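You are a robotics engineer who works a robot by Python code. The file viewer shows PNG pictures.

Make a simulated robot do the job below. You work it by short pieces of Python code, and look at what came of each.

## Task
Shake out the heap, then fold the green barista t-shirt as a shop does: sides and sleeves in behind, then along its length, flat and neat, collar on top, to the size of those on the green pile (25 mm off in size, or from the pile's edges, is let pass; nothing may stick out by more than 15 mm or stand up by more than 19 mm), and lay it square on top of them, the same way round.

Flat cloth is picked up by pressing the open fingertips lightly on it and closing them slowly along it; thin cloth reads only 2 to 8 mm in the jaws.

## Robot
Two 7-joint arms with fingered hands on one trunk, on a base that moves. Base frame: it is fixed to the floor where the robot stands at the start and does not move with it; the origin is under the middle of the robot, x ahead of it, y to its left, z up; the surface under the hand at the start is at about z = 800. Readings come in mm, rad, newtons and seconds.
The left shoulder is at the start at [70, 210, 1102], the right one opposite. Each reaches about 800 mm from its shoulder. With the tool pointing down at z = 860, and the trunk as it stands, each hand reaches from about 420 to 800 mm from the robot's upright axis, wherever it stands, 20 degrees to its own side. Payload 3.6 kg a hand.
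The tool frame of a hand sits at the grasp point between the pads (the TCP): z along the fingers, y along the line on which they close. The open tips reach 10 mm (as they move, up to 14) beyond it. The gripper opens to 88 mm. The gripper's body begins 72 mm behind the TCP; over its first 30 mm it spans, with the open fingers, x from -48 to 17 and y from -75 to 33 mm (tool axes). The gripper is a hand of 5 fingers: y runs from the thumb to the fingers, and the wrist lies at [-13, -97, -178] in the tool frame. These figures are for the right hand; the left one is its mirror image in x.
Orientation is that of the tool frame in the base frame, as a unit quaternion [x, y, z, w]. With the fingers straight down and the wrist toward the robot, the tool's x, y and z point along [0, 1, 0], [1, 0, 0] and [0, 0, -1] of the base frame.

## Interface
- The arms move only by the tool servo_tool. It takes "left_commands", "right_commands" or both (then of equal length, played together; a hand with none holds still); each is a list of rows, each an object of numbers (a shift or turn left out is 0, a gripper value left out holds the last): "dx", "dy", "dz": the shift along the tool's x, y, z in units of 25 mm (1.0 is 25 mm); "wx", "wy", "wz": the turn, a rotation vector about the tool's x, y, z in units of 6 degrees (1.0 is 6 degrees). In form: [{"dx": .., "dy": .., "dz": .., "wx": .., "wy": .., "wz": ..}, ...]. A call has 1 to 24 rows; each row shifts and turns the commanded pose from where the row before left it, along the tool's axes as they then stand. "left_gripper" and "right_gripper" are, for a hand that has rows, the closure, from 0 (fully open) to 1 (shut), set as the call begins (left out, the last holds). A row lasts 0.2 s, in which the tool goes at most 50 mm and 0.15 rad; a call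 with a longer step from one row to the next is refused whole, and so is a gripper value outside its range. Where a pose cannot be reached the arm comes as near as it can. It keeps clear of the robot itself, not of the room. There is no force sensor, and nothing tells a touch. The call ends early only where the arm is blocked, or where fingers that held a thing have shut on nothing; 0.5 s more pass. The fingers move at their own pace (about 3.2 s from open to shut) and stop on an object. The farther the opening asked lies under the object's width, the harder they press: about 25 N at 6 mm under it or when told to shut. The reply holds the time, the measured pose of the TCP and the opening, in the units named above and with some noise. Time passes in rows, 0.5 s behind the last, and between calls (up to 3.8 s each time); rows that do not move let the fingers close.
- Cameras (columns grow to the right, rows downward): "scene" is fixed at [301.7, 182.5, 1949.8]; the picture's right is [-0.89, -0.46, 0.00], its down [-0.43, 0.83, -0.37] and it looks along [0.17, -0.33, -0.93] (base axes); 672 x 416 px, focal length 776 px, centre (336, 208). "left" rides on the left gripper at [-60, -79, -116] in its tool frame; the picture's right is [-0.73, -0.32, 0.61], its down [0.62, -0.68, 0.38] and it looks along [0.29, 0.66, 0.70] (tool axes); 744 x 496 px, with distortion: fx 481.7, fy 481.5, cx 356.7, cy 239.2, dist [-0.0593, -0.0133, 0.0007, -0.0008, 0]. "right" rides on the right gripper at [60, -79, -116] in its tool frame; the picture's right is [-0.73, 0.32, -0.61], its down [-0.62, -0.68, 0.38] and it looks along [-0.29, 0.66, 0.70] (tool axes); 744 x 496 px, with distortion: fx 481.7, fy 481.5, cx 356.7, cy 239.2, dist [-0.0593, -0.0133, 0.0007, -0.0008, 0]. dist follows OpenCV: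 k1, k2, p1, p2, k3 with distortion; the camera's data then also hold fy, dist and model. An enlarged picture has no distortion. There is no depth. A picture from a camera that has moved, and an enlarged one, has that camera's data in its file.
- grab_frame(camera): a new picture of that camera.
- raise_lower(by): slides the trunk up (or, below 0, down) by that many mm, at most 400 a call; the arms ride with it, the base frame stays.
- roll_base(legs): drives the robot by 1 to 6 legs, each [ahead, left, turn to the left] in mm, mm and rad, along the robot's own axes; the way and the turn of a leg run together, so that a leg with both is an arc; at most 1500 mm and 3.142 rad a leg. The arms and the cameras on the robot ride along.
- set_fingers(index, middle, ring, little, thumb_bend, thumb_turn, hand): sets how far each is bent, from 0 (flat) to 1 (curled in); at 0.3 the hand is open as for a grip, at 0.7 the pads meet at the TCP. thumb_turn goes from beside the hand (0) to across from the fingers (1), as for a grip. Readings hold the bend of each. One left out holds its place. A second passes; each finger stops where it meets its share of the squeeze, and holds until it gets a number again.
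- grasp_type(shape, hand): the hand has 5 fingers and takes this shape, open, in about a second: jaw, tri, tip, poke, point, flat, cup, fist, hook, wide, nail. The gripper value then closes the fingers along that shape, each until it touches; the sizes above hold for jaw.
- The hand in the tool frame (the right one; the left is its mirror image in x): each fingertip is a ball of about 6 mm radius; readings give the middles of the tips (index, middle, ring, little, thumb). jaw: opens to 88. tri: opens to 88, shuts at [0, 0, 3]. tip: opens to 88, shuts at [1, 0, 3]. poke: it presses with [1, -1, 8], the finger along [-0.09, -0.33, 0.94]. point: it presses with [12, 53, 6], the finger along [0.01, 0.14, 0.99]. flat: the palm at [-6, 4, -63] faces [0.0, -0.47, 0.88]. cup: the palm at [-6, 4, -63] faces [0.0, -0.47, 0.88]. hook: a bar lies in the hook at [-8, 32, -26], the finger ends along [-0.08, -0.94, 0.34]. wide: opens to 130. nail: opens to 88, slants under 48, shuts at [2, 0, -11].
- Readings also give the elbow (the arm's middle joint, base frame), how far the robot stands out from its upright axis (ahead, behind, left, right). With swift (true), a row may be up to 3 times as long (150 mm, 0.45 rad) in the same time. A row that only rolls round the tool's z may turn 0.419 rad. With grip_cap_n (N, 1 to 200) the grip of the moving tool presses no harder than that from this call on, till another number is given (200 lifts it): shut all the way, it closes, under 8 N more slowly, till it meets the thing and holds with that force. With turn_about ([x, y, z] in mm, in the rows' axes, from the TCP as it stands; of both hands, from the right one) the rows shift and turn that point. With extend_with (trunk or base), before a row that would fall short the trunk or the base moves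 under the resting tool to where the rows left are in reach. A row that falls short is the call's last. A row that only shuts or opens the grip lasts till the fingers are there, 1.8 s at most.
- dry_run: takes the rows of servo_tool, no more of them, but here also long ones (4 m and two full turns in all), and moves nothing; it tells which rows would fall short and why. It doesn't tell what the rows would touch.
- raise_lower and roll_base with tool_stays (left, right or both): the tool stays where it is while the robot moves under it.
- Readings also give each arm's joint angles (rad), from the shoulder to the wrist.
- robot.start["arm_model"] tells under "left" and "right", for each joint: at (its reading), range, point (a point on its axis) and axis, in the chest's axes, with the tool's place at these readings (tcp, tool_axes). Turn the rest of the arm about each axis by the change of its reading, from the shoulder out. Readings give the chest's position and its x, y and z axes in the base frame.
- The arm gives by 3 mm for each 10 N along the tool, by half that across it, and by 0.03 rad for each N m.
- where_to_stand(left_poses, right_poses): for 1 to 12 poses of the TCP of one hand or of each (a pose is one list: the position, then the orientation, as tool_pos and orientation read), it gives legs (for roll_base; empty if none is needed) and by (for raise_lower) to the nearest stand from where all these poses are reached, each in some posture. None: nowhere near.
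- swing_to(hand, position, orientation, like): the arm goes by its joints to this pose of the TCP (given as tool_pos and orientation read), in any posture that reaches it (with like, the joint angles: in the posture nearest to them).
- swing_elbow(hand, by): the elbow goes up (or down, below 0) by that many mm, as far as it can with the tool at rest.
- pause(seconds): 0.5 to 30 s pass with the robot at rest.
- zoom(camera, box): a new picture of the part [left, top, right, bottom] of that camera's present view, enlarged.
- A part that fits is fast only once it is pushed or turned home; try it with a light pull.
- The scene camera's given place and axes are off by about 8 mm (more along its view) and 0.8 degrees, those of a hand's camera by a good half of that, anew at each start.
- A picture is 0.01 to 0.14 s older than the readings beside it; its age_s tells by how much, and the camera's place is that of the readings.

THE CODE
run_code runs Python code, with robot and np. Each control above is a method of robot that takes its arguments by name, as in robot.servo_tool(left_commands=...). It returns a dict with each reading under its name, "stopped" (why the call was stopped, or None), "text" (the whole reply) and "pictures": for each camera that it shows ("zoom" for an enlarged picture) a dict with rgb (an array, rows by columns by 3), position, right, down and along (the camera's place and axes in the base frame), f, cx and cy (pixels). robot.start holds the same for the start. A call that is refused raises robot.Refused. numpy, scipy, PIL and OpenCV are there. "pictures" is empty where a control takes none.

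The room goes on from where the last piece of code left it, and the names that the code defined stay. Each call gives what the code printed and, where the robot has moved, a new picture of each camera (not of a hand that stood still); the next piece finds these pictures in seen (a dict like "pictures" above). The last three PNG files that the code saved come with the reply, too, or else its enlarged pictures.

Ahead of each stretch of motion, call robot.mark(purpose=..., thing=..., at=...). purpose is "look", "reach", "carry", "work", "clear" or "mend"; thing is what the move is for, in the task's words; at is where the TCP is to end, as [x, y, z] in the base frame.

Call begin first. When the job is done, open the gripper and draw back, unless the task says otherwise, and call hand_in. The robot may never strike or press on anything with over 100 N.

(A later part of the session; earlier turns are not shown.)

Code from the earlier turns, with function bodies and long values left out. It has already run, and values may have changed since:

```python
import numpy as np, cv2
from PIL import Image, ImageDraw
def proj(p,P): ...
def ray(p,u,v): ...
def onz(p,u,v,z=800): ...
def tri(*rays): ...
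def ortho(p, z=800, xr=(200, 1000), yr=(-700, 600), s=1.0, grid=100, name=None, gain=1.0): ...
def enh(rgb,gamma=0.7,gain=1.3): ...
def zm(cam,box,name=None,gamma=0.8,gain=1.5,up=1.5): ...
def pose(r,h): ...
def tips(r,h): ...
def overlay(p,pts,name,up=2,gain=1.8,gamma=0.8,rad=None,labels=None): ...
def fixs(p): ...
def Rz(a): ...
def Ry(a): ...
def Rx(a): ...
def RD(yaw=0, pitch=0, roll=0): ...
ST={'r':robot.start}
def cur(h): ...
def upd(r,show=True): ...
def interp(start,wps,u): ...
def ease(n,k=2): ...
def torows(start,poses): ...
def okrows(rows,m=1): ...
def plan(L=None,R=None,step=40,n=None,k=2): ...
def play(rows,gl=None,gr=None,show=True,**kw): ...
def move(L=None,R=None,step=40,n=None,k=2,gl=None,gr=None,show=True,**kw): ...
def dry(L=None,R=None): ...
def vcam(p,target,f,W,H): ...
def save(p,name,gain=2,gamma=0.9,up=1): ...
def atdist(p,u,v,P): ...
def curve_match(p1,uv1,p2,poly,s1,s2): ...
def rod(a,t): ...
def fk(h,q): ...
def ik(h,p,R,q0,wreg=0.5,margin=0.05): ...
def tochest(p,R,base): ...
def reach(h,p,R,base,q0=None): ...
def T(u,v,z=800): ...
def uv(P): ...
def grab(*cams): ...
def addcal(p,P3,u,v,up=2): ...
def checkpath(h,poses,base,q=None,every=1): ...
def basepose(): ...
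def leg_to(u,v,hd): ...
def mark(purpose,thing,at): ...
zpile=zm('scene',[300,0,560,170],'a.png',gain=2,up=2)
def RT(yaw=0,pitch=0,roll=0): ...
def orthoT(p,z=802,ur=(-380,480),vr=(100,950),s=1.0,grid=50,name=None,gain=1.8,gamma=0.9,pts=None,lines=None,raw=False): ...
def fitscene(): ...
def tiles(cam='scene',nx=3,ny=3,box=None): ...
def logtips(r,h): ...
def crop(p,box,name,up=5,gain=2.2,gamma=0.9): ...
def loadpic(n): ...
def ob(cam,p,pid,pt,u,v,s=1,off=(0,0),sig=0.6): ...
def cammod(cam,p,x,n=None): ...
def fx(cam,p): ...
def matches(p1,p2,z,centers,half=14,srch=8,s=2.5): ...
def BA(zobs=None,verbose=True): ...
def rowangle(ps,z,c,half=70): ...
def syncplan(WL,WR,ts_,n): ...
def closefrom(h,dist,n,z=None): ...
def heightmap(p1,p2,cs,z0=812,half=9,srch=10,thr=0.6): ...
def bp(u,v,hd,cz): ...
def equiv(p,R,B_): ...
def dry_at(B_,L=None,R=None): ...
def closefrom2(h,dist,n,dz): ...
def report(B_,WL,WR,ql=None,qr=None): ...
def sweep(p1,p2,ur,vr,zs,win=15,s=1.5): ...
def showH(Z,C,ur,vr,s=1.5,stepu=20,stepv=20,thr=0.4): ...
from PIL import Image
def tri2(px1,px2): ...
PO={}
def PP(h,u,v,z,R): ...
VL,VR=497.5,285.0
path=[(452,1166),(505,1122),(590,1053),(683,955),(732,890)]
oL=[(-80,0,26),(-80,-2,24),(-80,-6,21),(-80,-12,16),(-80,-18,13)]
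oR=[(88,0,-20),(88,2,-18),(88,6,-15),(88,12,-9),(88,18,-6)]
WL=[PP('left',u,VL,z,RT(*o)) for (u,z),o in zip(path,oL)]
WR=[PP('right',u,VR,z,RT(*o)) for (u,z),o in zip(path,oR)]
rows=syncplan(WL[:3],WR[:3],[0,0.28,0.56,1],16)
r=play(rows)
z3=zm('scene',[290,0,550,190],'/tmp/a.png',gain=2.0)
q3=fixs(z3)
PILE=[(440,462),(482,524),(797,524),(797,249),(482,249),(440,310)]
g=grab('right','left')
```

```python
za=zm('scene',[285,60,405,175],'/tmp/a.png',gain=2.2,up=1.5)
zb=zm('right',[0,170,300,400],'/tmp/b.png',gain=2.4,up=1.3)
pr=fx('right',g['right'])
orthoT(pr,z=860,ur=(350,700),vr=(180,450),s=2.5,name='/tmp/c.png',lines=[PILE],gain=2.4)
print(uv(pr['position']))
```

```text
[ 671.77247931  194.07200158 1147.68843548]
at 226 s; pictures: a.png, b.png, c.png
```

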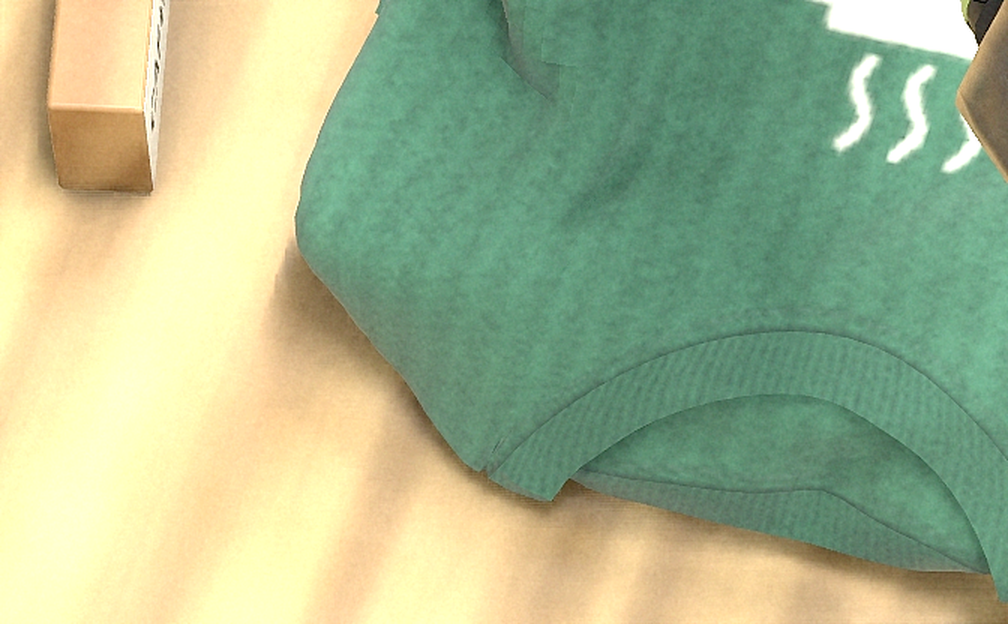

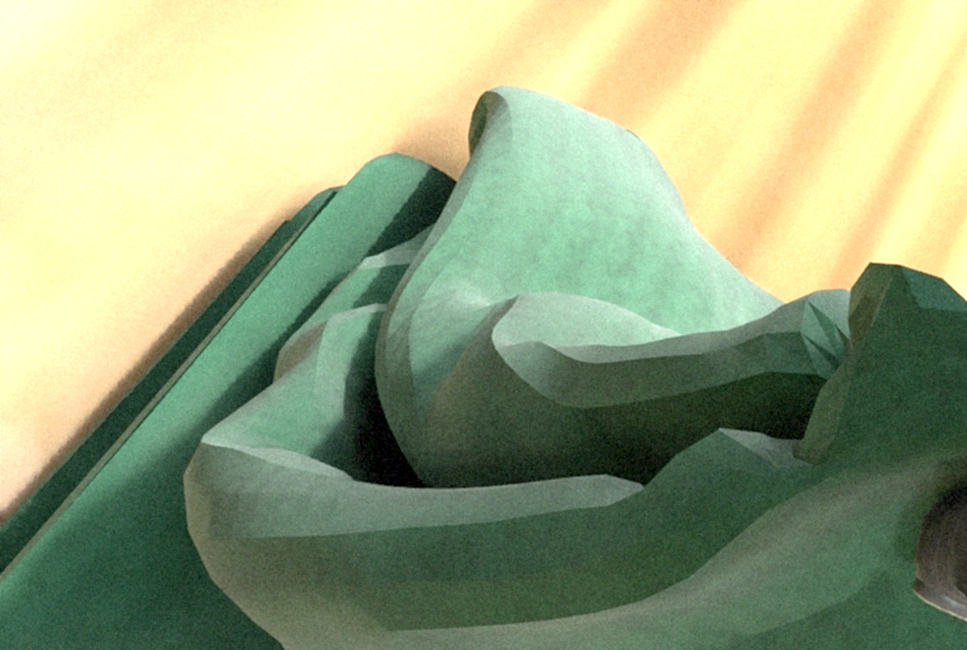

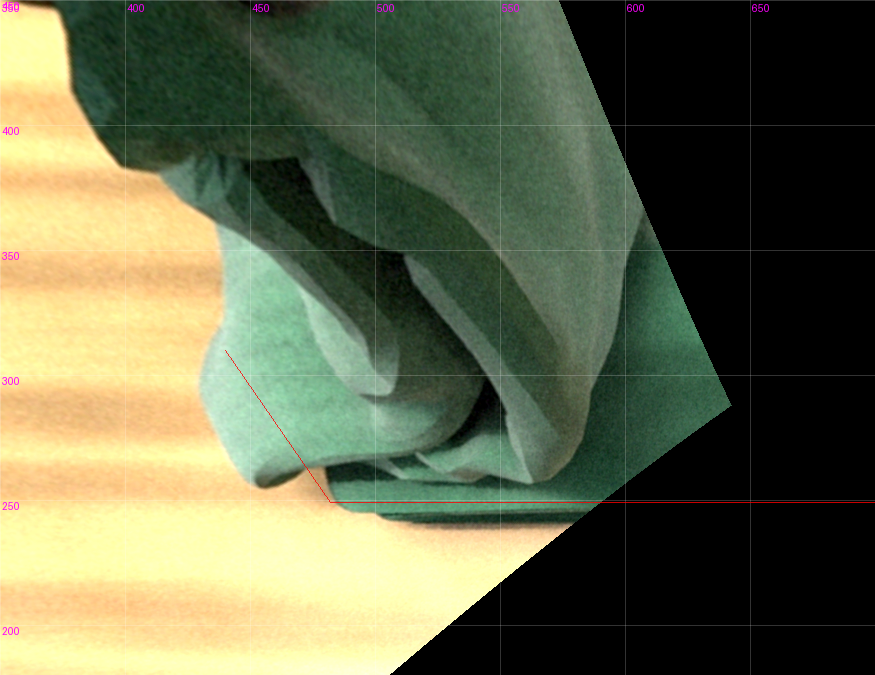

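```python
VL,VR=494,281
path=[(683,962),(738,897)]
oL=[(-80,-12,16),(-80,-19,13)]
oR=[(88,12,-9),(88,19,-6)]
WL=[PP('left',u,VL,z,RT(*o)) for (u,z),o in zip(path,oL)]
WR=[PP('right',u,VR,z,RT(*o)) for (u,z),o in zip(path,oR)]
mark('carry','folded green barista t-shirt',WL[-1][0])
rows=syncplan(WL,WR,[0,0.56,1],15)
r=play(rows)
for h in ['left','right']:
    p,R=cur(h); print(h,uv(p+R@PO[h]).round(1),r[h+'_bend'])
z4=zm('scene',[290,0,550,190],'/tmp/a.png',gain=2.0)
orthoT(fixs(z4),z=870,ur=(350,750),vr=(200,600),s=2,name='/tmp/b.png',lines=[PILE],gain=2)
```

```text
t 230.5 stopped None
  left [616.2, -645.9, 897.8] [0.968, 0.152, 0.081, -0.182] open 0.0 elbow [360.0, -429.0, 1141.0] q [1.482, 0.087, -1.681, 0.944, 1.511, -1.054, -0.478]
  right [405.2, -674.9, 901.9] [-0.06, 0.983, 0.167, 0.043] open 0.0 elbow [278.0, -1071.0, 1112.0] q [1.304, 0.894, -1.681, 1.986, 2.032, -0.546, -1.056]
  base [-10.6, -648.2, 0.028] chest [-6.9, -648.8, 1171.6]
left [737.4 495.2 896. ] [0.69, 0.71, 0.72, 0.72, 0.67, 1.0]
right [738.3 281.8 896.8] [0.67, 0.7, 0.71, 0.72, 0.65, 1.0]
at 230 s; pictures: scene, right, left, a.png, b.png
```

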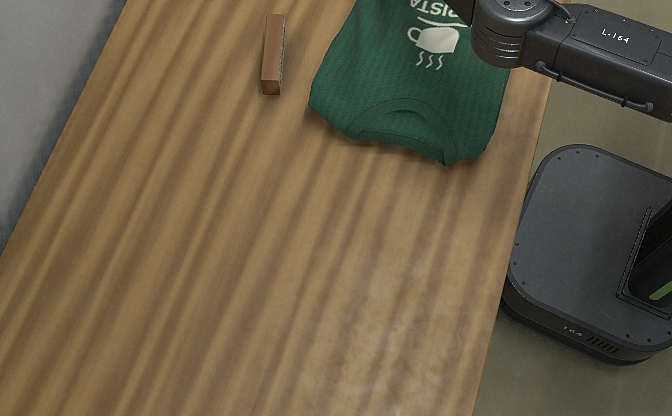

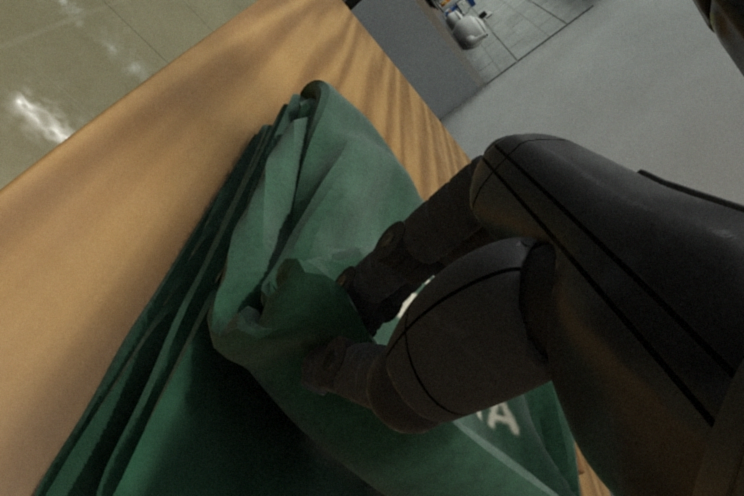

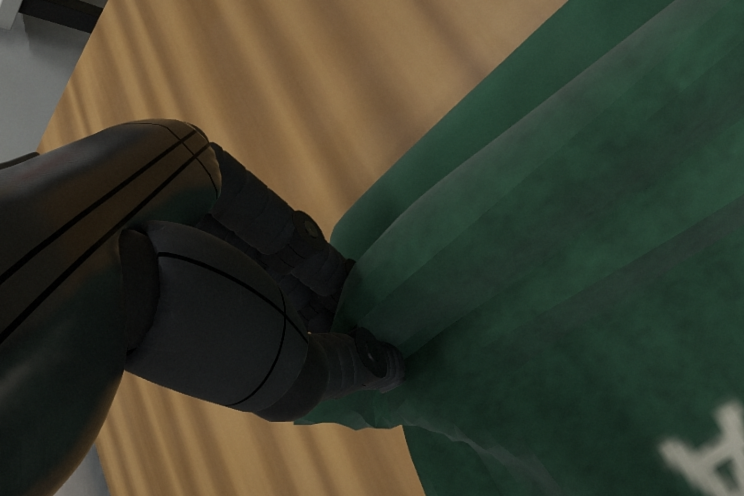

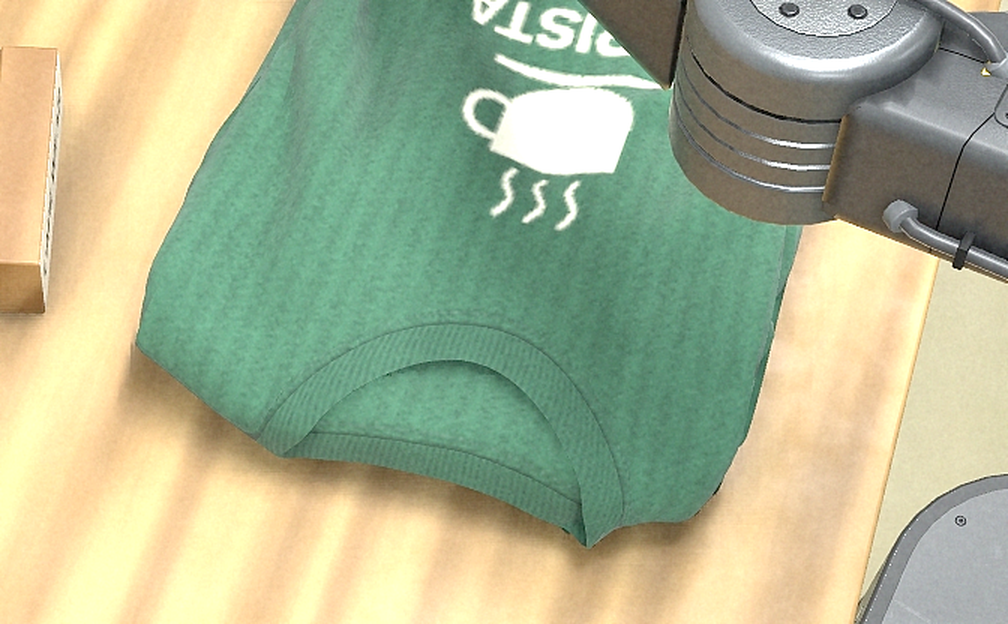

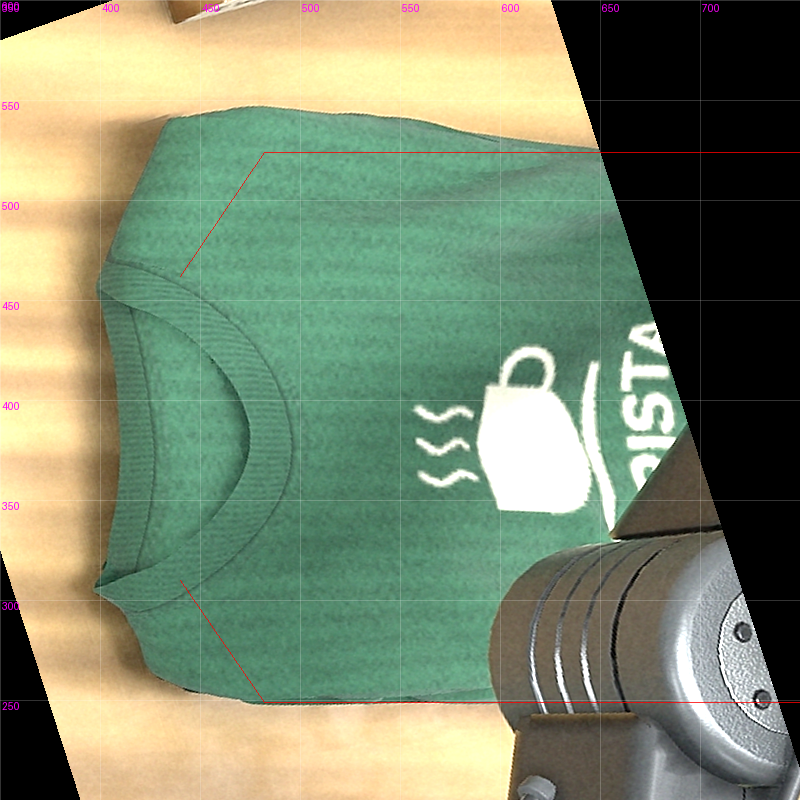

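```python
g=grab('right','left')
zb=zm('right',[180,50,450,260],'/tmp/a.png',gain=2.6,up=1.3)
pr=fx('right',g['right']); pl=fx('left',g['left'])
def wire(p,name,gain=2.4,extra=[]):
    I=Image.fromarray(enh(p['rgb'],0.8,gain)); s=1.5
    I=I.resize((int(I.width*s),int(I.height*s)),Image.LANCZOS); D=ImageDraw.Draw(I)
    for z,col in ((853,(255,0,0)),(880,(255,255,0))):
        Pp=[]
        for a,b in zip(PILE,PILE[1:]+PILE[:1]):
            seg=[T(a[0]+(b[0]-a[0])*t,a[1]+(b[1]-a[1])*t,z) for t in np.linspace(0,1,25)]
            seg=[x for x in seg if (x-np.asarray(p['position']))@np.asarray(p['along'])>0.62*np.linalg.norm(x-np.asarray(p['position']))]
            if len(seg)>1: D.line([tuple(proj(p,x)*s) for x in seg],fill=col)
    I.save(name)
wire(pr,'/tmp/b.png'); wire(pl,'/tmp/c.png')
print(uv(pr['position']),uv(pl['position']))
```

```text
[843.22377614 206.47065831 981.39992192] [ 716.94904151  404.63029218 1014.98564714]
at 230 s; pictures: a.png, b.png, c.png
```

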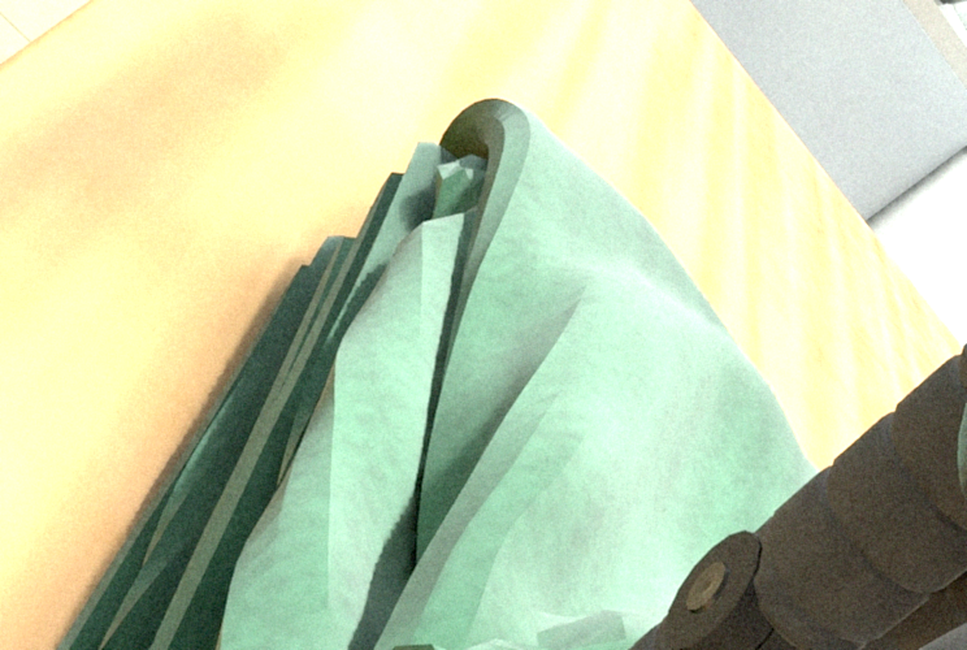

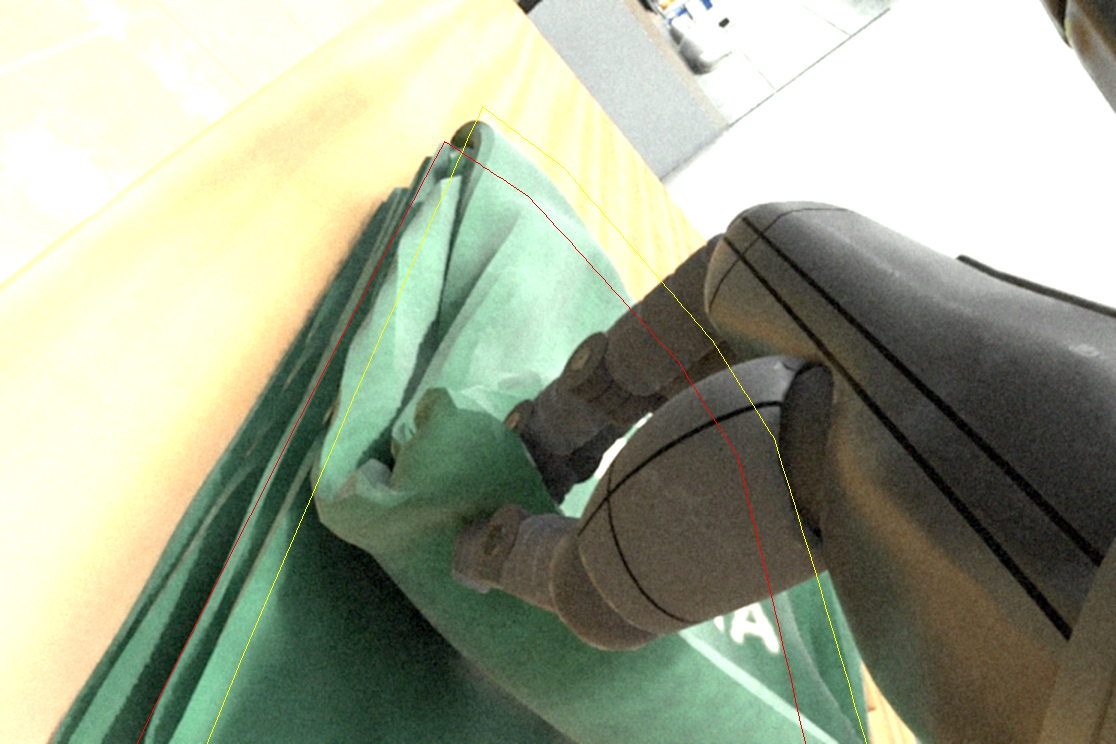

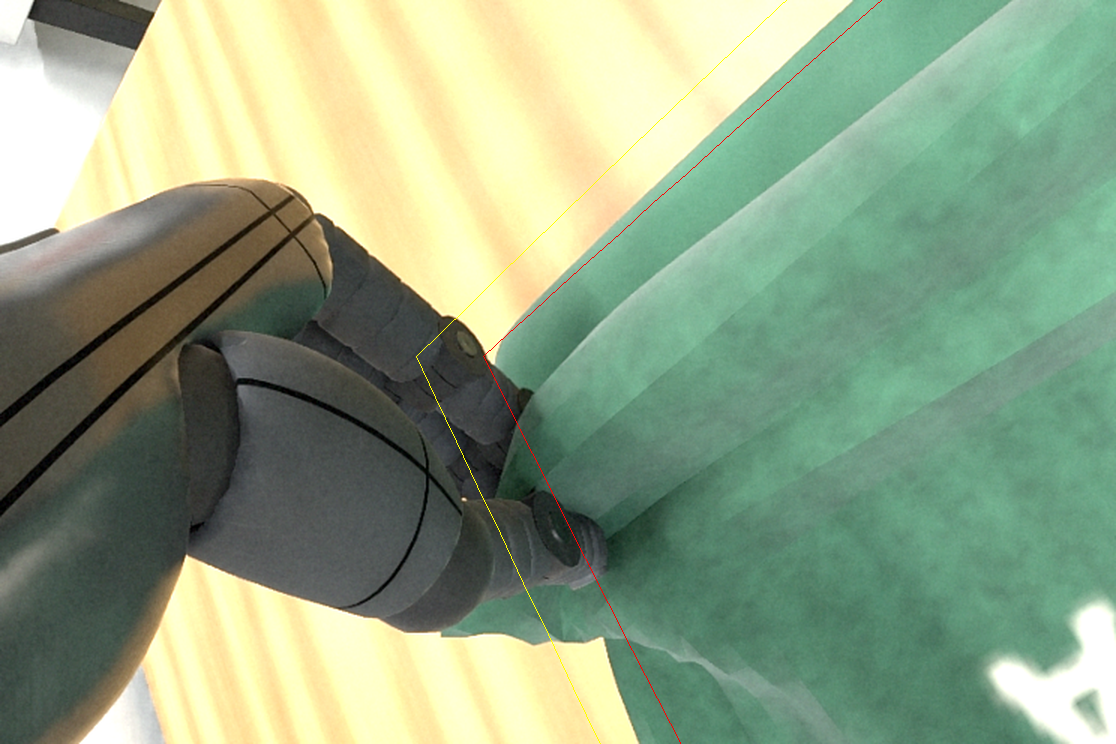

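```python
WL=[PP('left',769,494,892,RT(-80,-20,13))]
WR=[PP('right',771,281,892,RT(88,21,-6))]
report(basepose(),WL,WR)
mark('carry','folded green barista t-shirt',WL[-1][0])
r=move(L=WL,R=WR,n=6)
for h in ['left','right']:
    p,R=cur(h); print(h,uv(p+R@PO[h]).round(1),r[h+'_bend'])
z5=zm('scene',[290,0,550,190],'/tmp/a.png',gain=2.0)
orthoT(fixs(z5),z=865,ur=(350,750),vr=(200,600),s=2,name='/tmp/b.png',lines=[PILE],gain=2)
```

```text
[ 637. -123.] -8 1171.6 
   L 0(-0.09,0.68,-1.07;z1134) 
   R 0(0.97,1.92,-0.64;z1102)
t 232.0 stopped None
  left [620.9, -677.6, 893.5] [0.967, 0.15, 0.082, -0.188] open 0.0 elbow [357.0, -471.0, 1135.0] q [1.461, -0.049, -1.667, 0.768, 1.51, -1.068, -0.524]
  right [409.9, -707.2, 896.7] [-0.06, 0.98, 0.186, 0.038] open 0.0 elbow [254.0, -1089.0, 1101.0] q [1.203, 0.976, -1.581, 1.948, 2.166, -0.63, -1.251]
  base [-10.6, -648.2, 0.028] chest [-7.0, -649.2, 1171.6]
left [769.4 494.3 891.8] [0.69, 0.71, 0.72, 0.72, 0.67, 1.0]
right [770.7 280.8 891.5] [0.67, 0.7, 0.71, 0.72, 0.65, 1.0]
at 233 s; pictures: scene, right, left, a.png, b.png
```

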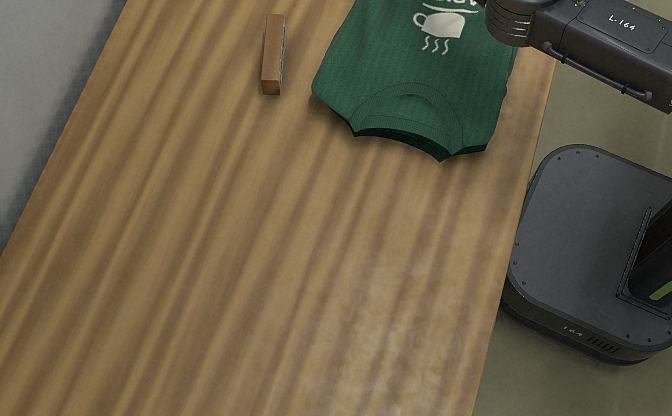

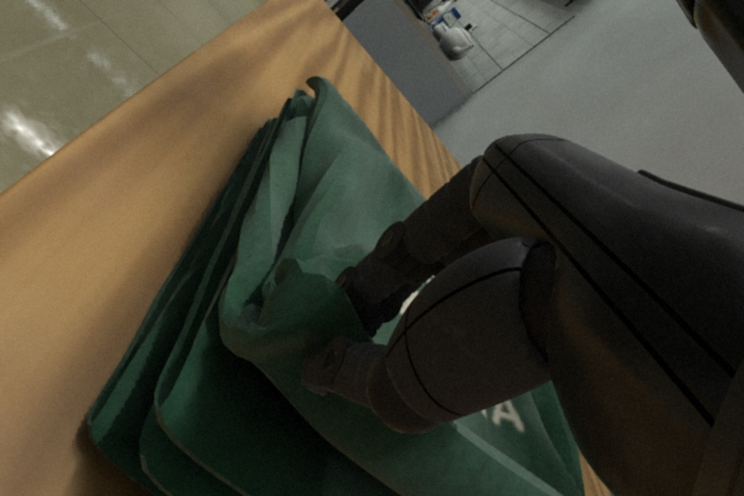

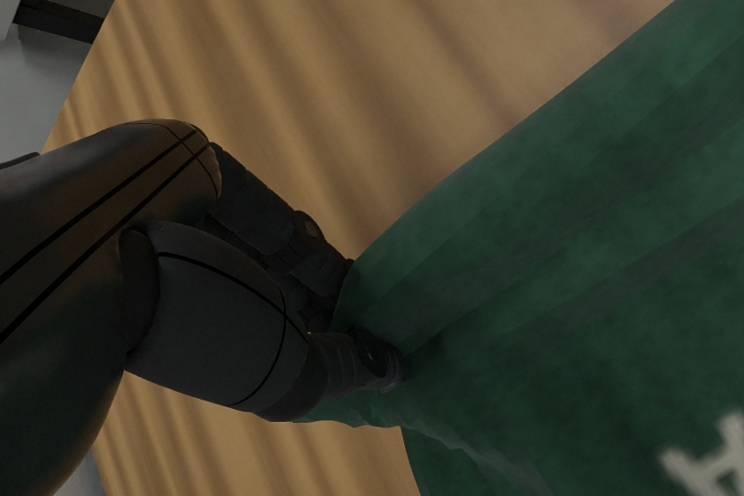

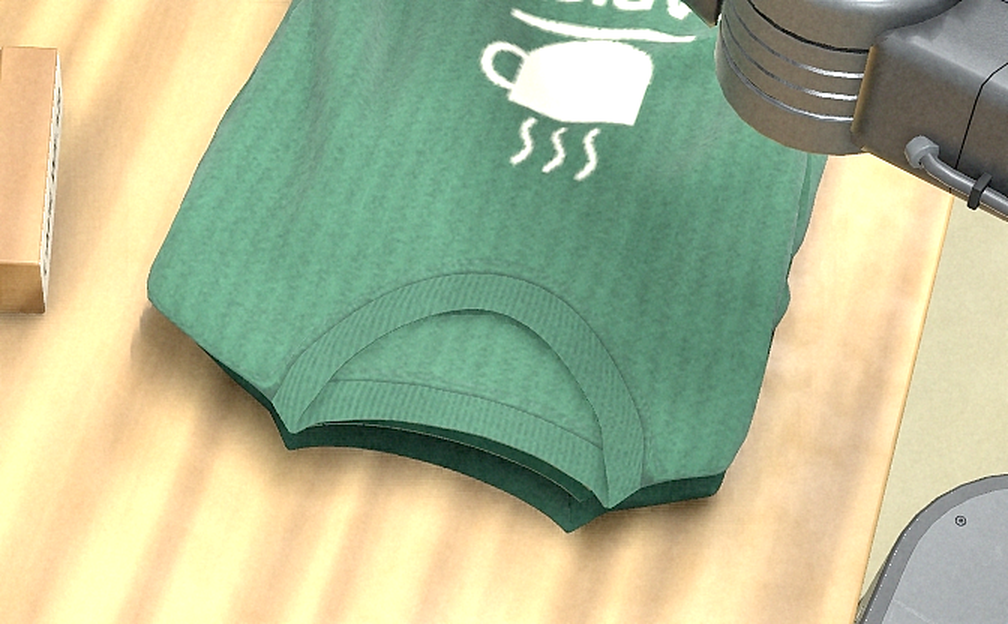

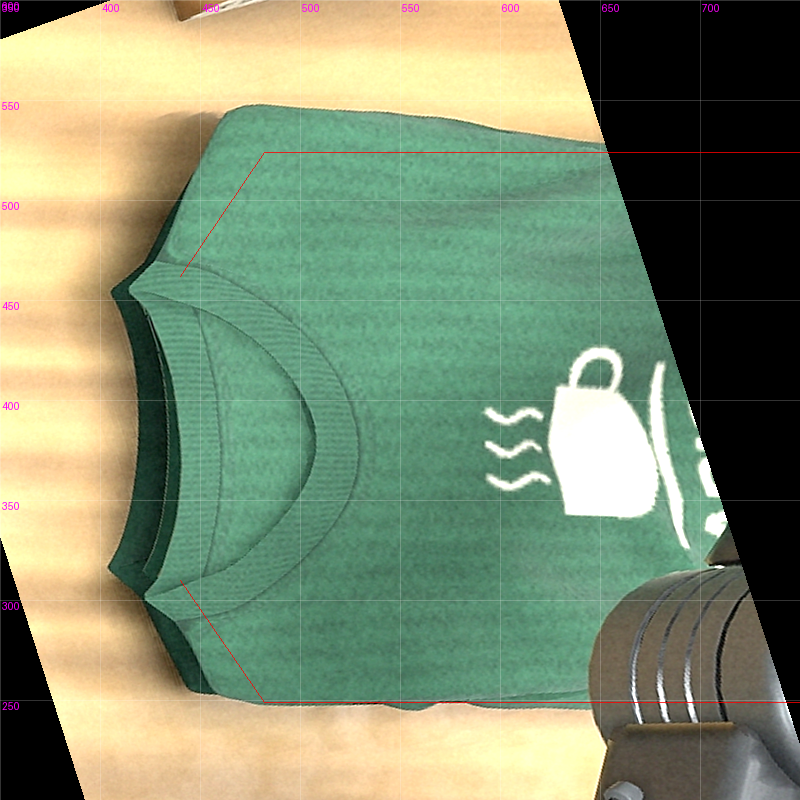

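```python
r=ST['r']
for h in ['left','right']:
    p,R=cur(h); print(h,uv(p).round(1),[uv(p+R@np.array(f)).round().tolist() for f in r[h+'_fingertips']])
# -u digit (left: thumb, right: middle finger) as function of half opening
def tipoff(h,gap):
    return np.array([0,-(7+gap/2),3.]) if h=='left' else np.array([-4,6+gap/2,4.])
def relpath(h,n_open=7,n_str=6,n_up=3):
    p,R=cur(h); out=[]
    g0=8.; a0=uv(p+R@tipoff(h,g0))
    sgn=-1 if h=='left' else 1; yaw,roll,pit0=(-80,13,20) if h=='left' else (88,-6,21)
    for i in range(1,n_open+n_str+n_up+1):
        gap=min(46,g0+5.5*i)
        s=np.clip((i-n_open+1)/(n_str+1),0,1); w=np.clip((i-n_open-n_str)/n_up,0,1)
        so=min(1,i/n_open)
        pit=pit0-6*so-12*s
        a=np.array([a0[0]+3*so+38*s+6*w,a0[1],a0[2]+(890-a0[2])*so+34*w**1.3])
        Q=RT(yaw,sgn*pit,roll); out.append((T(*a)-Q@tipoff(h,gap),Q))
    return out
PL_,PR_=relpath('left'),relpath('right')
report(basepose(),PL_[::3],PR_[::3])
for P_ in (PL_,PR_): print([uv(p).round().tolist() for p,_ in P_])
rows={'left':torows(cur('left'),PL_),'right':torows(cur('right'),PR_)}
print(robot.dry_run(left_commands=rows['left'],right_commands=rows['right'])['text'])
```

```text
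left [775.1 493.8 893.5] [[777.0, 490.0, 887.0], [775.0, 503.0, 891.0], [771.0, 516.0, 900.0], [776.0, 528.0, 912.0], [762.0, 492.0, 894.0]]
right [767.6 280.9 896.7] [[761.0, 277.0, 895.0], [763.0, 286.0, 894.0], [769.0, 304.0, 898.0], [773.0, 315.0, 910.0], [779.0, 280.0, 889.0]]
[ 637. -123.] -8 1171.6 
   L 0(-0.09,0.67,-1.06;z1132) 0(-0.10,0.66,-1.02;z1127) 0(-0.10,0.66,-0.95;z1122) 0(-0.09,0.69,-0.88;z1118) 0(-0.08,0.71,-0.80;z1113) 0(-0.08,0.73,-0.85;z1131) 
   R 0(0.97,1.92,-0.65;z1101) 0(0.98,1.92,-0.66;z1106) 0(0.99,1.93,-0.69;z1115) 0(1.00,1.95,-0.74;z1126) 0(1.01,1.96,-0.79;z1136) 0(1.04,1.99,-0.86;z1149)
[[778.0, 494.0, 892.0], [781.0, 495.0, 891.0], [784.0, 495.0, 890.0], [787.0, 496.0, 888.0], [790.0, 496.0, 887.0], [793.0, 497.0, 886.0], [802.0, 497.0, 886.0], [807.0, 497.0, 887.0], [813.0, 497.0, 888.0], [818.0, 497.0, 889.0], [824.0, 497.0, 890.0], [829.0, 497.0, 891.0], [835.0, 497.0, 892.0], [837.0, 497.0, 900.0], [839.0, 497.0, 912.0], [841.0, 497.0, 926.0]]
[[771.0, 281.0, 895.0], [774.0, 281.0, 893.0], [777.0, 281.0, 892.0], [780.0, 280.0, 890.0], [783.0, 280.0, 889.0], [786.0, 280.0, 887.0], [794.0, 280.0, 887.0], [800.0, 280.0, 888.0], [805.0, 280.0, 889.0], [811.0, 280.0, 889.0], [816.0, 280.0, 890.0], [822.0, 280.0, 891.0], [827.0, 280.0, 892.0], [829.0, 280.0, 900.0], [831.0, 280.0, 912.0], [833.0, 280.0, 926.0]]
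every row is in reach
left fingertips at the last pose, as now bent (base frame): [[633.0, -746.0, 920.0], [645.0, -740.0, 924.0], [656.0, -732.0, 932.0], [666.0, -731.0, 944.0], [631.0, -729.0, 922.0]]
right fingertips at the last pose, as now bent (base frame): [[416.0, -768.0, 922.0], [426.0, -768.0, 922.0], [444.0, -769.0, 927.0], [454.0, -768.0, 939.0], [423.0, -785.0, 922.0]]
at 233 s; pictures: scene
```

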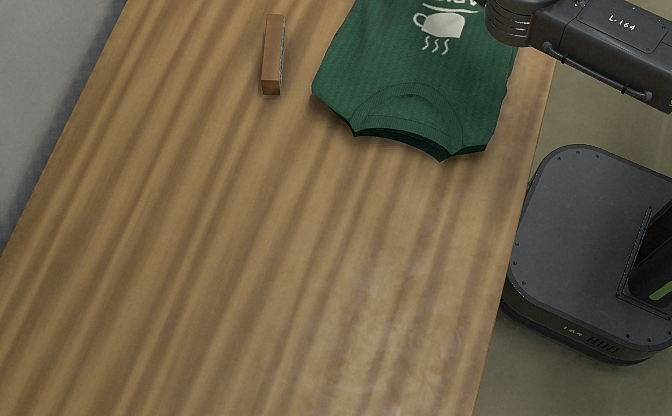

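```python
rr=robot.grab_frame(camera='scene')
print(rr['time_s'],rr['left_tool_pos'],rr['right_tool_pos'],ST['r']['left_tool_pos'],ST['r']['right_tool_pos'])
assert np.linalg.norm(np.array(rr['left_tool_pos'])-ST['r']['left_tool_pos'])<3 and np.linalg.norm(np.array(rr['right_tool_pos'])-ST['r']['right_tool_pos'])<3
mark('clear','folded green barista t-shirt',PL_[-1][0])
r=play(rows,gl=0.5,gr=0.5)
for h in ['left','right']:
    p,R=cur(h); print(h,uv(p).round(1),r[h+'_opening'])
z6=zm('scene',[290,0,550,190],'/tmp/a.png',gain=2.0)
```

```text
Traceback (most recent call last):
  File "code119", line 2, in <module>
    print(rr['time_s'],rr['left_tool_pos'],rr['right_tool_pos'],ST['r']['left_tool_pos'],ST['r']['right_tool_pos'])
          ~~^^^^^^^^^^
KeyError: 'time_s'
at 233 s; pictures: none, as the robot has not moved
```

```python
rows={'left':torows(cur('left'),PL_),'right':torows(cur('right'),PR_)}
mark('clear','folded green barista t-shirt',PL_[-1][0])
r=play(rows,gl=0.5,gr=0.5)
for h in ['left','right']:
    p,R=cur(h); print(h,uv(p).round(1),r[h+'_opening'])
z6=zm('scene',[290,0,550,190],'/tmp/a.png',gain=2.0)
```

```text
t 236.6 stopped None
  left [636.2, -741.3, 925.5] [0.978, 0.172, 0.109, -0.04] open 44.2 elbow [356.0, -473.0, 1130.0] q [1.431, -0.054, -1.529, 0.794, 1.506, -0.869, -0.506]
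  right [420.3, -772.3, 925.7] [-0.066, 0.996, 0.031, 0.049] open 44.2 elbow [247.0, -1104.0, 1151.0] q [1.478, 1.056, -1.695, 2.019, 1.927, -0.846, -0.955]
  base [-10.6, -648.2, 0.028] chest [-7.0, -649.6, 1170.9]
left [840.5 497.8 925.5] 44.2
right [833.6 279.8 925.7] 44.2
at 237 s; pictures: scene, right, left, a.png
```

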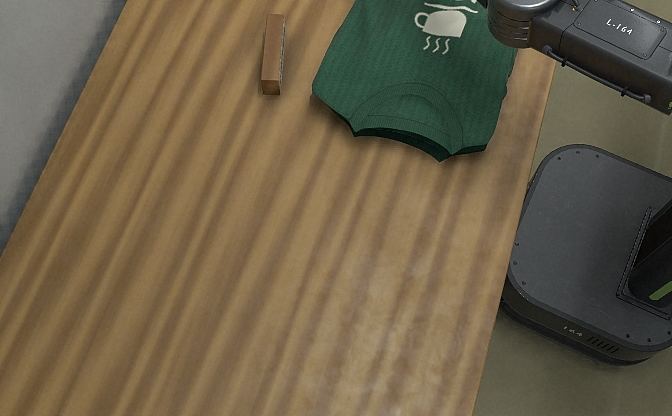

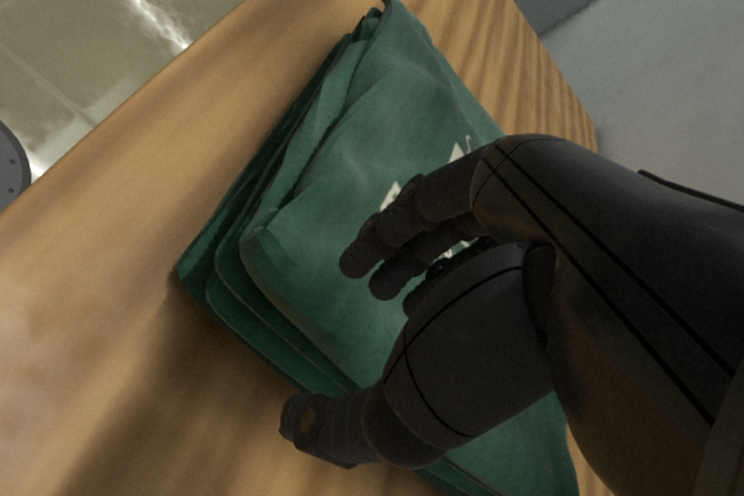

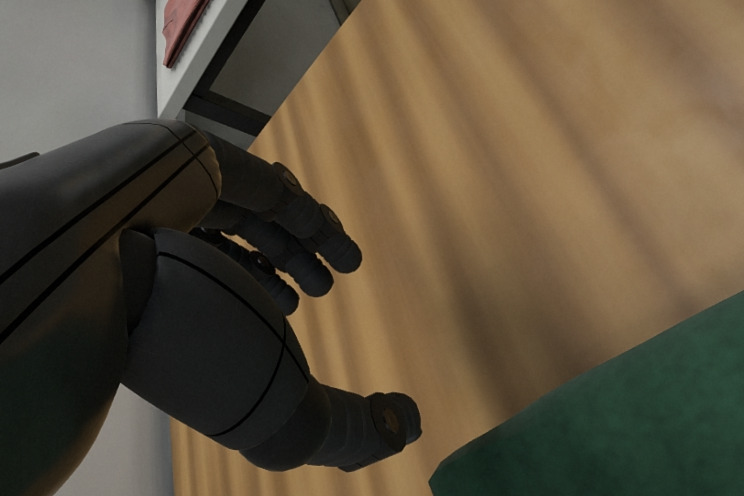

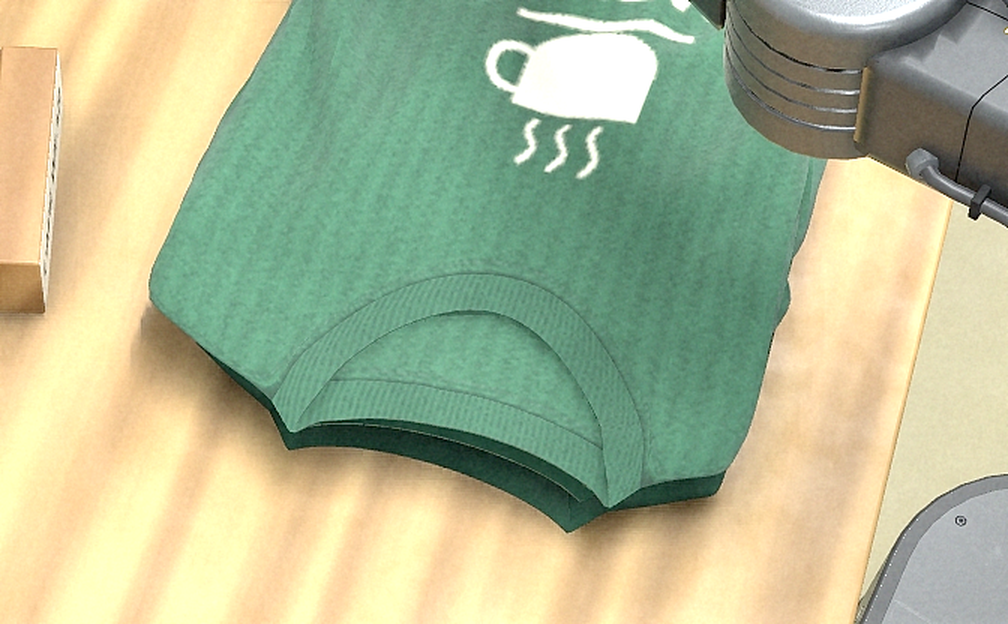

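```python
g=grab('right','left'); pr=fx('right',g['right']); pl=fx('left',g['left'])
VIEWS={'r0':pr,'l0':pl}
print(uv(pr['position']),uv(pl['position']))
wire(pr,'/tmp/a.png',gain=2.2)
zb=zm('right',[160,0,520,330],'/tmp/b.png',gain=2.4,up=1.5)
VIEWS['r0z']=fx('right',zb)
orthoT(pl,z=875,ur=(720,900),vr=(330,600),s=3,name='/tmp/c.png',lines=[PILE],gain=2.4)
```

```text
[ 915.85334757  205.683417   1032.93552487] [ 783.29826655  401.93066896 1025.64403136]
at 237 s; pictures: a.png, b.png, c.png
```

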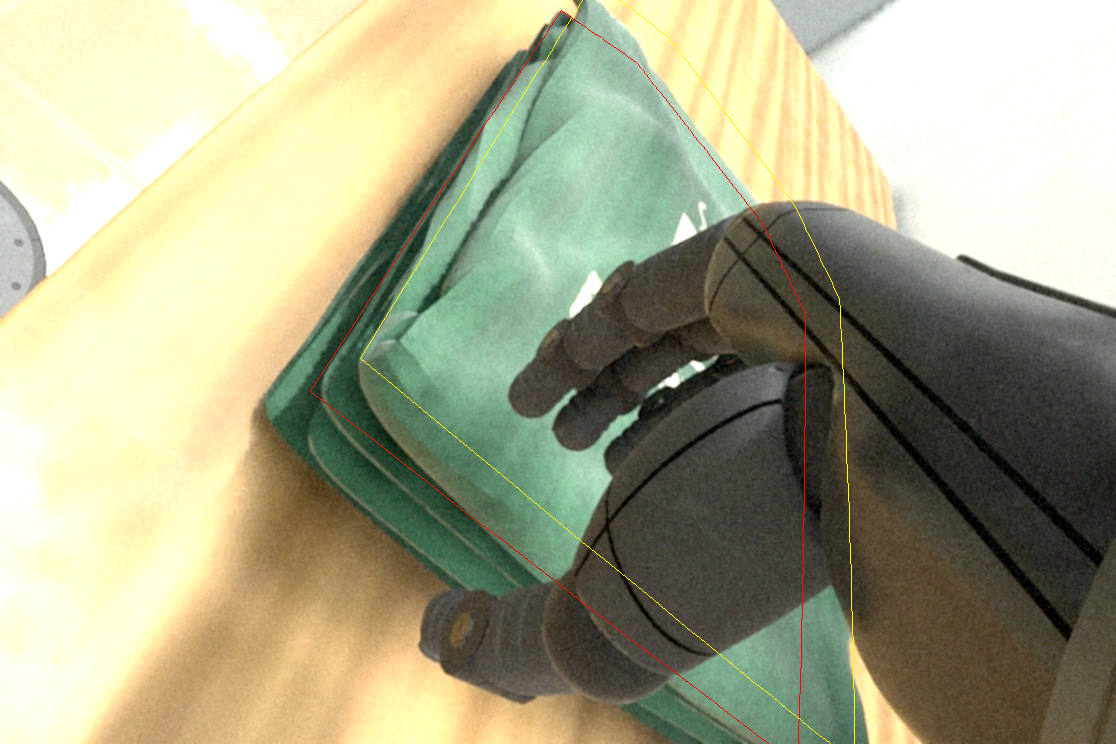

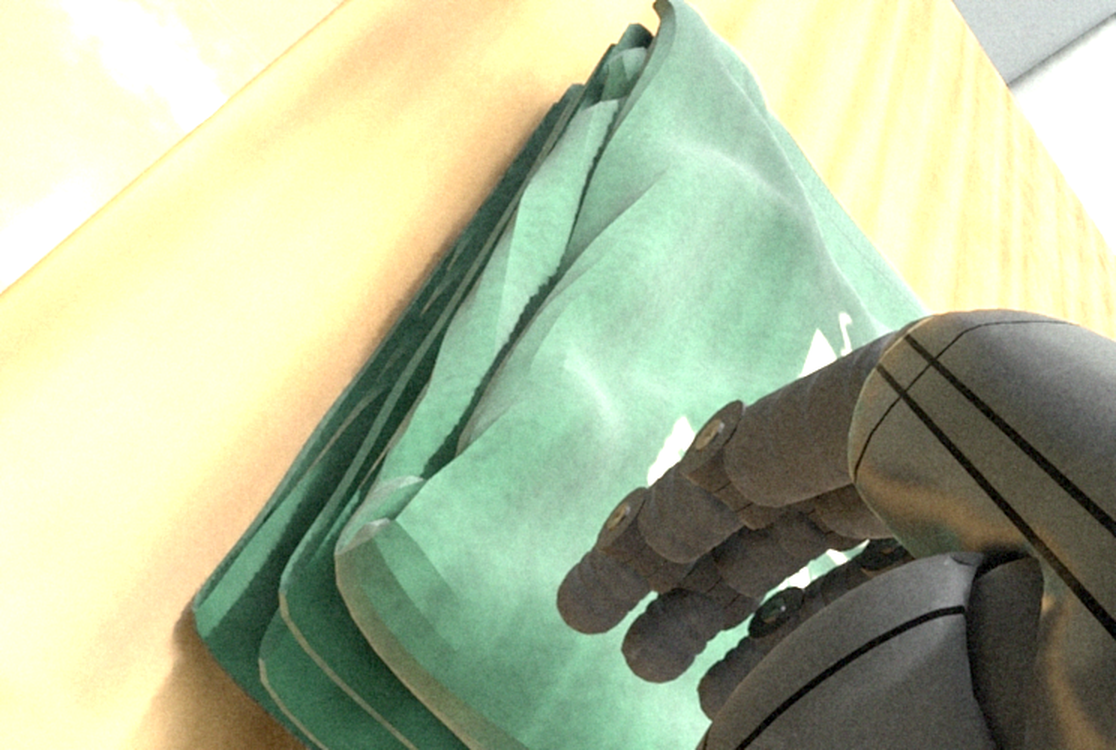

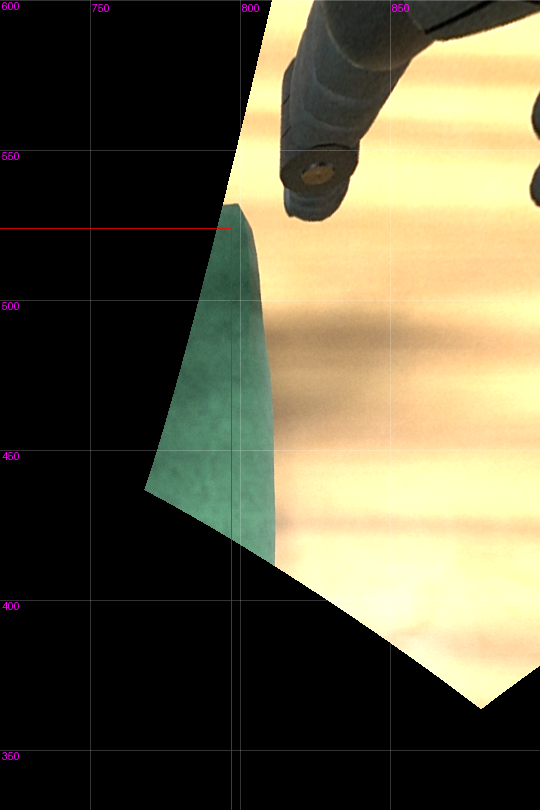

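```python
CAM0={'left':(pl,cur('left')),'right':(pr,cur('right'))}
def camat(h,p,R):
    c,(p0,R0_)=CAM0[h]; M=R@R0_.T; q=dict(c)
    q['position']=p+M@(np.asarray(c['position'])-p0)
    for k in ('right','down','along'): q[k]=M@np.asarray(c[k])
    return q
def preview(cands,name):
    ims=[]
    for h,p,R in cands:
        q=camat(h,p,R); I=Image.fromarray(enh(q['rgb'],0.8,1.2)); D=ImageDraw.Draw(I)
        for z,col in ((800,(0,0,255)),(880,(255,255,0))):
            for k,(a,b) in enumerate(zip(PILE,PILE[1:]+PILE[:1])):
                seg=[T(a[0]+(b[0]-a[0])*t,a[1]+(b[1]-a[1])*t,z) for t in np.linspace(0,1,25)]
                seg=[x for x in seg if (x-q['position'])@q['along']>0.65*np.linalg.norm(x-q['position'])]
                if len(seg)>1: D.line([tuple(proj(q,x)) for x in seg],fill=(255,0,0) if (k==1 and z==880) else col,width=3)
        D.text((5,5),str(uv(q['position']).round()),fill=(255,0,255)); ims.append(I.resize((496,331)))
    W=Image.new('RGB',(496*3,331*((len(ims)+2)//3)))
    for i,I in enumerate(ims): W.paste(I,(496*(i%3),331*(i//3)))
    W.save(name)
c=[('right',T(820,270,1050),RT(88,0,-6)),('right',T(800,240,1050),RT(70,0,-6)),('right',T(760,200,1050),RT(55,5,-10)),
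   ('left',T(600,500,1020),RT(-78,0,13)),('left',T(430,500,1000),RT(-70,0,13)),('left',T(400,490,930),RT(-60,15,10))]
preview(c,'/tmp/a.png')
report(basepose(),[(p,R) for h,p,R in c if h=='left'],[(p,R) for h,p,R in c if h=='right'])
```

```text
[ 637. -123.] -8 1170.9 
   L 0(0.70,1.46,-1.02;z1163) 0(1.06,1.51,-1.02;z1155) 0(1.22,1.57,-0.60;z1125) 
   R 0(1.03,2.06,-1.08;z1202) 0(1.08,2.31,-0.97;z1208) 29(0.98,2.46,-0.97;z1225)
at 237 s; pictures: a.png
```

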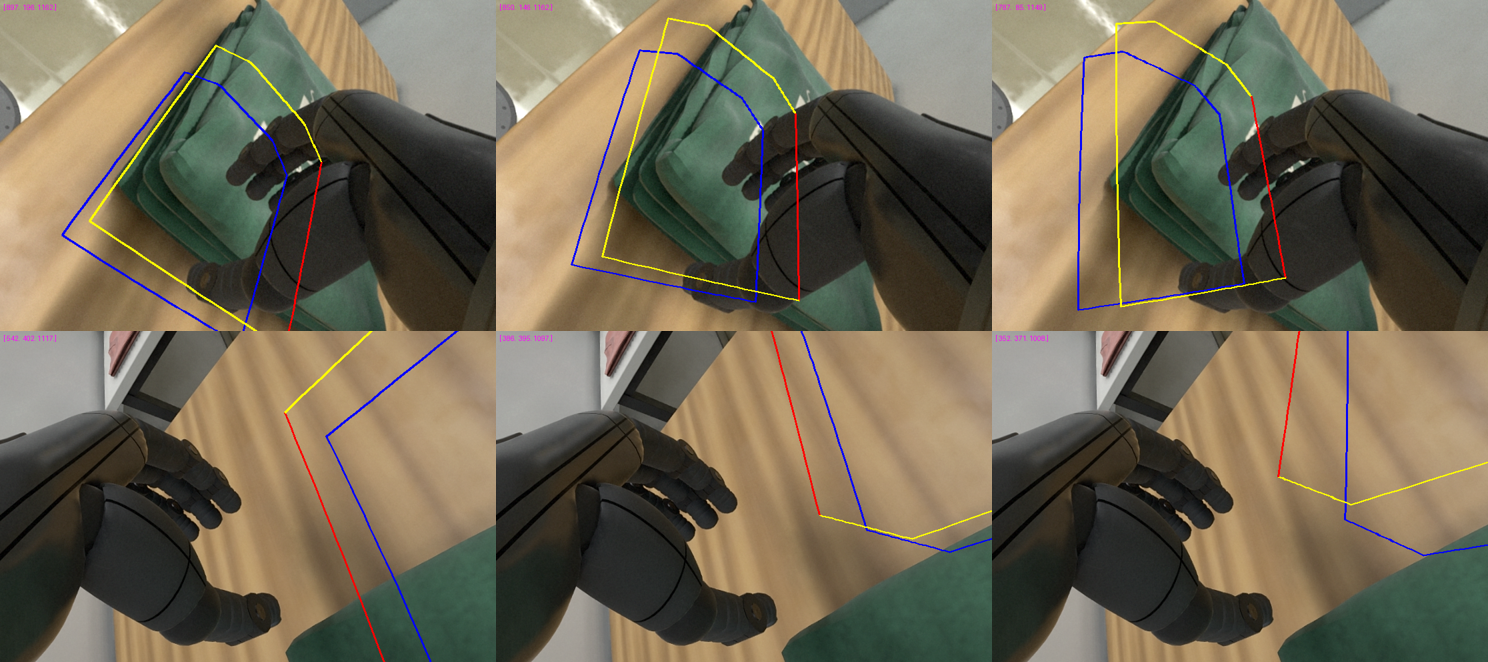

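```python
WL=[(T(780,499,975),RT(-80,-1,13)),(T(545,500,1020),RT(-77,0,13))]
WR=[(T(832,276,965),RT(86,2,-6)),(T(820,258,1050),RT(78,0,-6))]
mark('reach','far shoulder of the green barista t-shirt',WL[-1][0])
r=play(syncplan(WL,WR,[0,0.28,1],12))
g=grab('right','left'); VIEWS['r1']=fx('right',g['right']); VIEWS['l1']=fx('left',g['left'])
VIEWS['l1t']=[fx('left',t) for t in tiles('left',2,2,(330,0,744,496))]
VIEWS['r1t']=[fx('right',t) for t in tiles('right',2,2,(90,0,480,496))]
orthoT(VIEWS['l1t'],z=878,ur=(400,850),vr=(200,600),s=2.2,name='/tmp/a.png',lines=[PILE],gain=2.4)
orthoT(VIEWS['r1t'],z=878,ur=(400,850),vr=(200,600),s=2.2,name='/tmp/b.png',lines=[PILE],gain=2.4)
```

```text
t 240.2 stopped None
  left [586.1, -449.2, 1019.3] [0.974, 0.197, 0.109, -0.021] open 44.2 elbow [272.0, -219.0, 1161.0] q [1.503, 0.846, -1.389, 1.529, 1.693, -1.037, -0.635]
  right [396.3, -761.8, 1050.4] [0.017, 0.998, 0.0, 0.053] open 44.2 elbow [236.0, -1111.0, 1205.0] q [1.777, 1.093, -1.6, 2.199, 1.922, -1.007, -0.482]
  base [-10.6, -648.2, 0.028] chest [-7.5, -648.0, 1171.4]
at 240 s; pictures: scene, right, left, a.png, b.png
```

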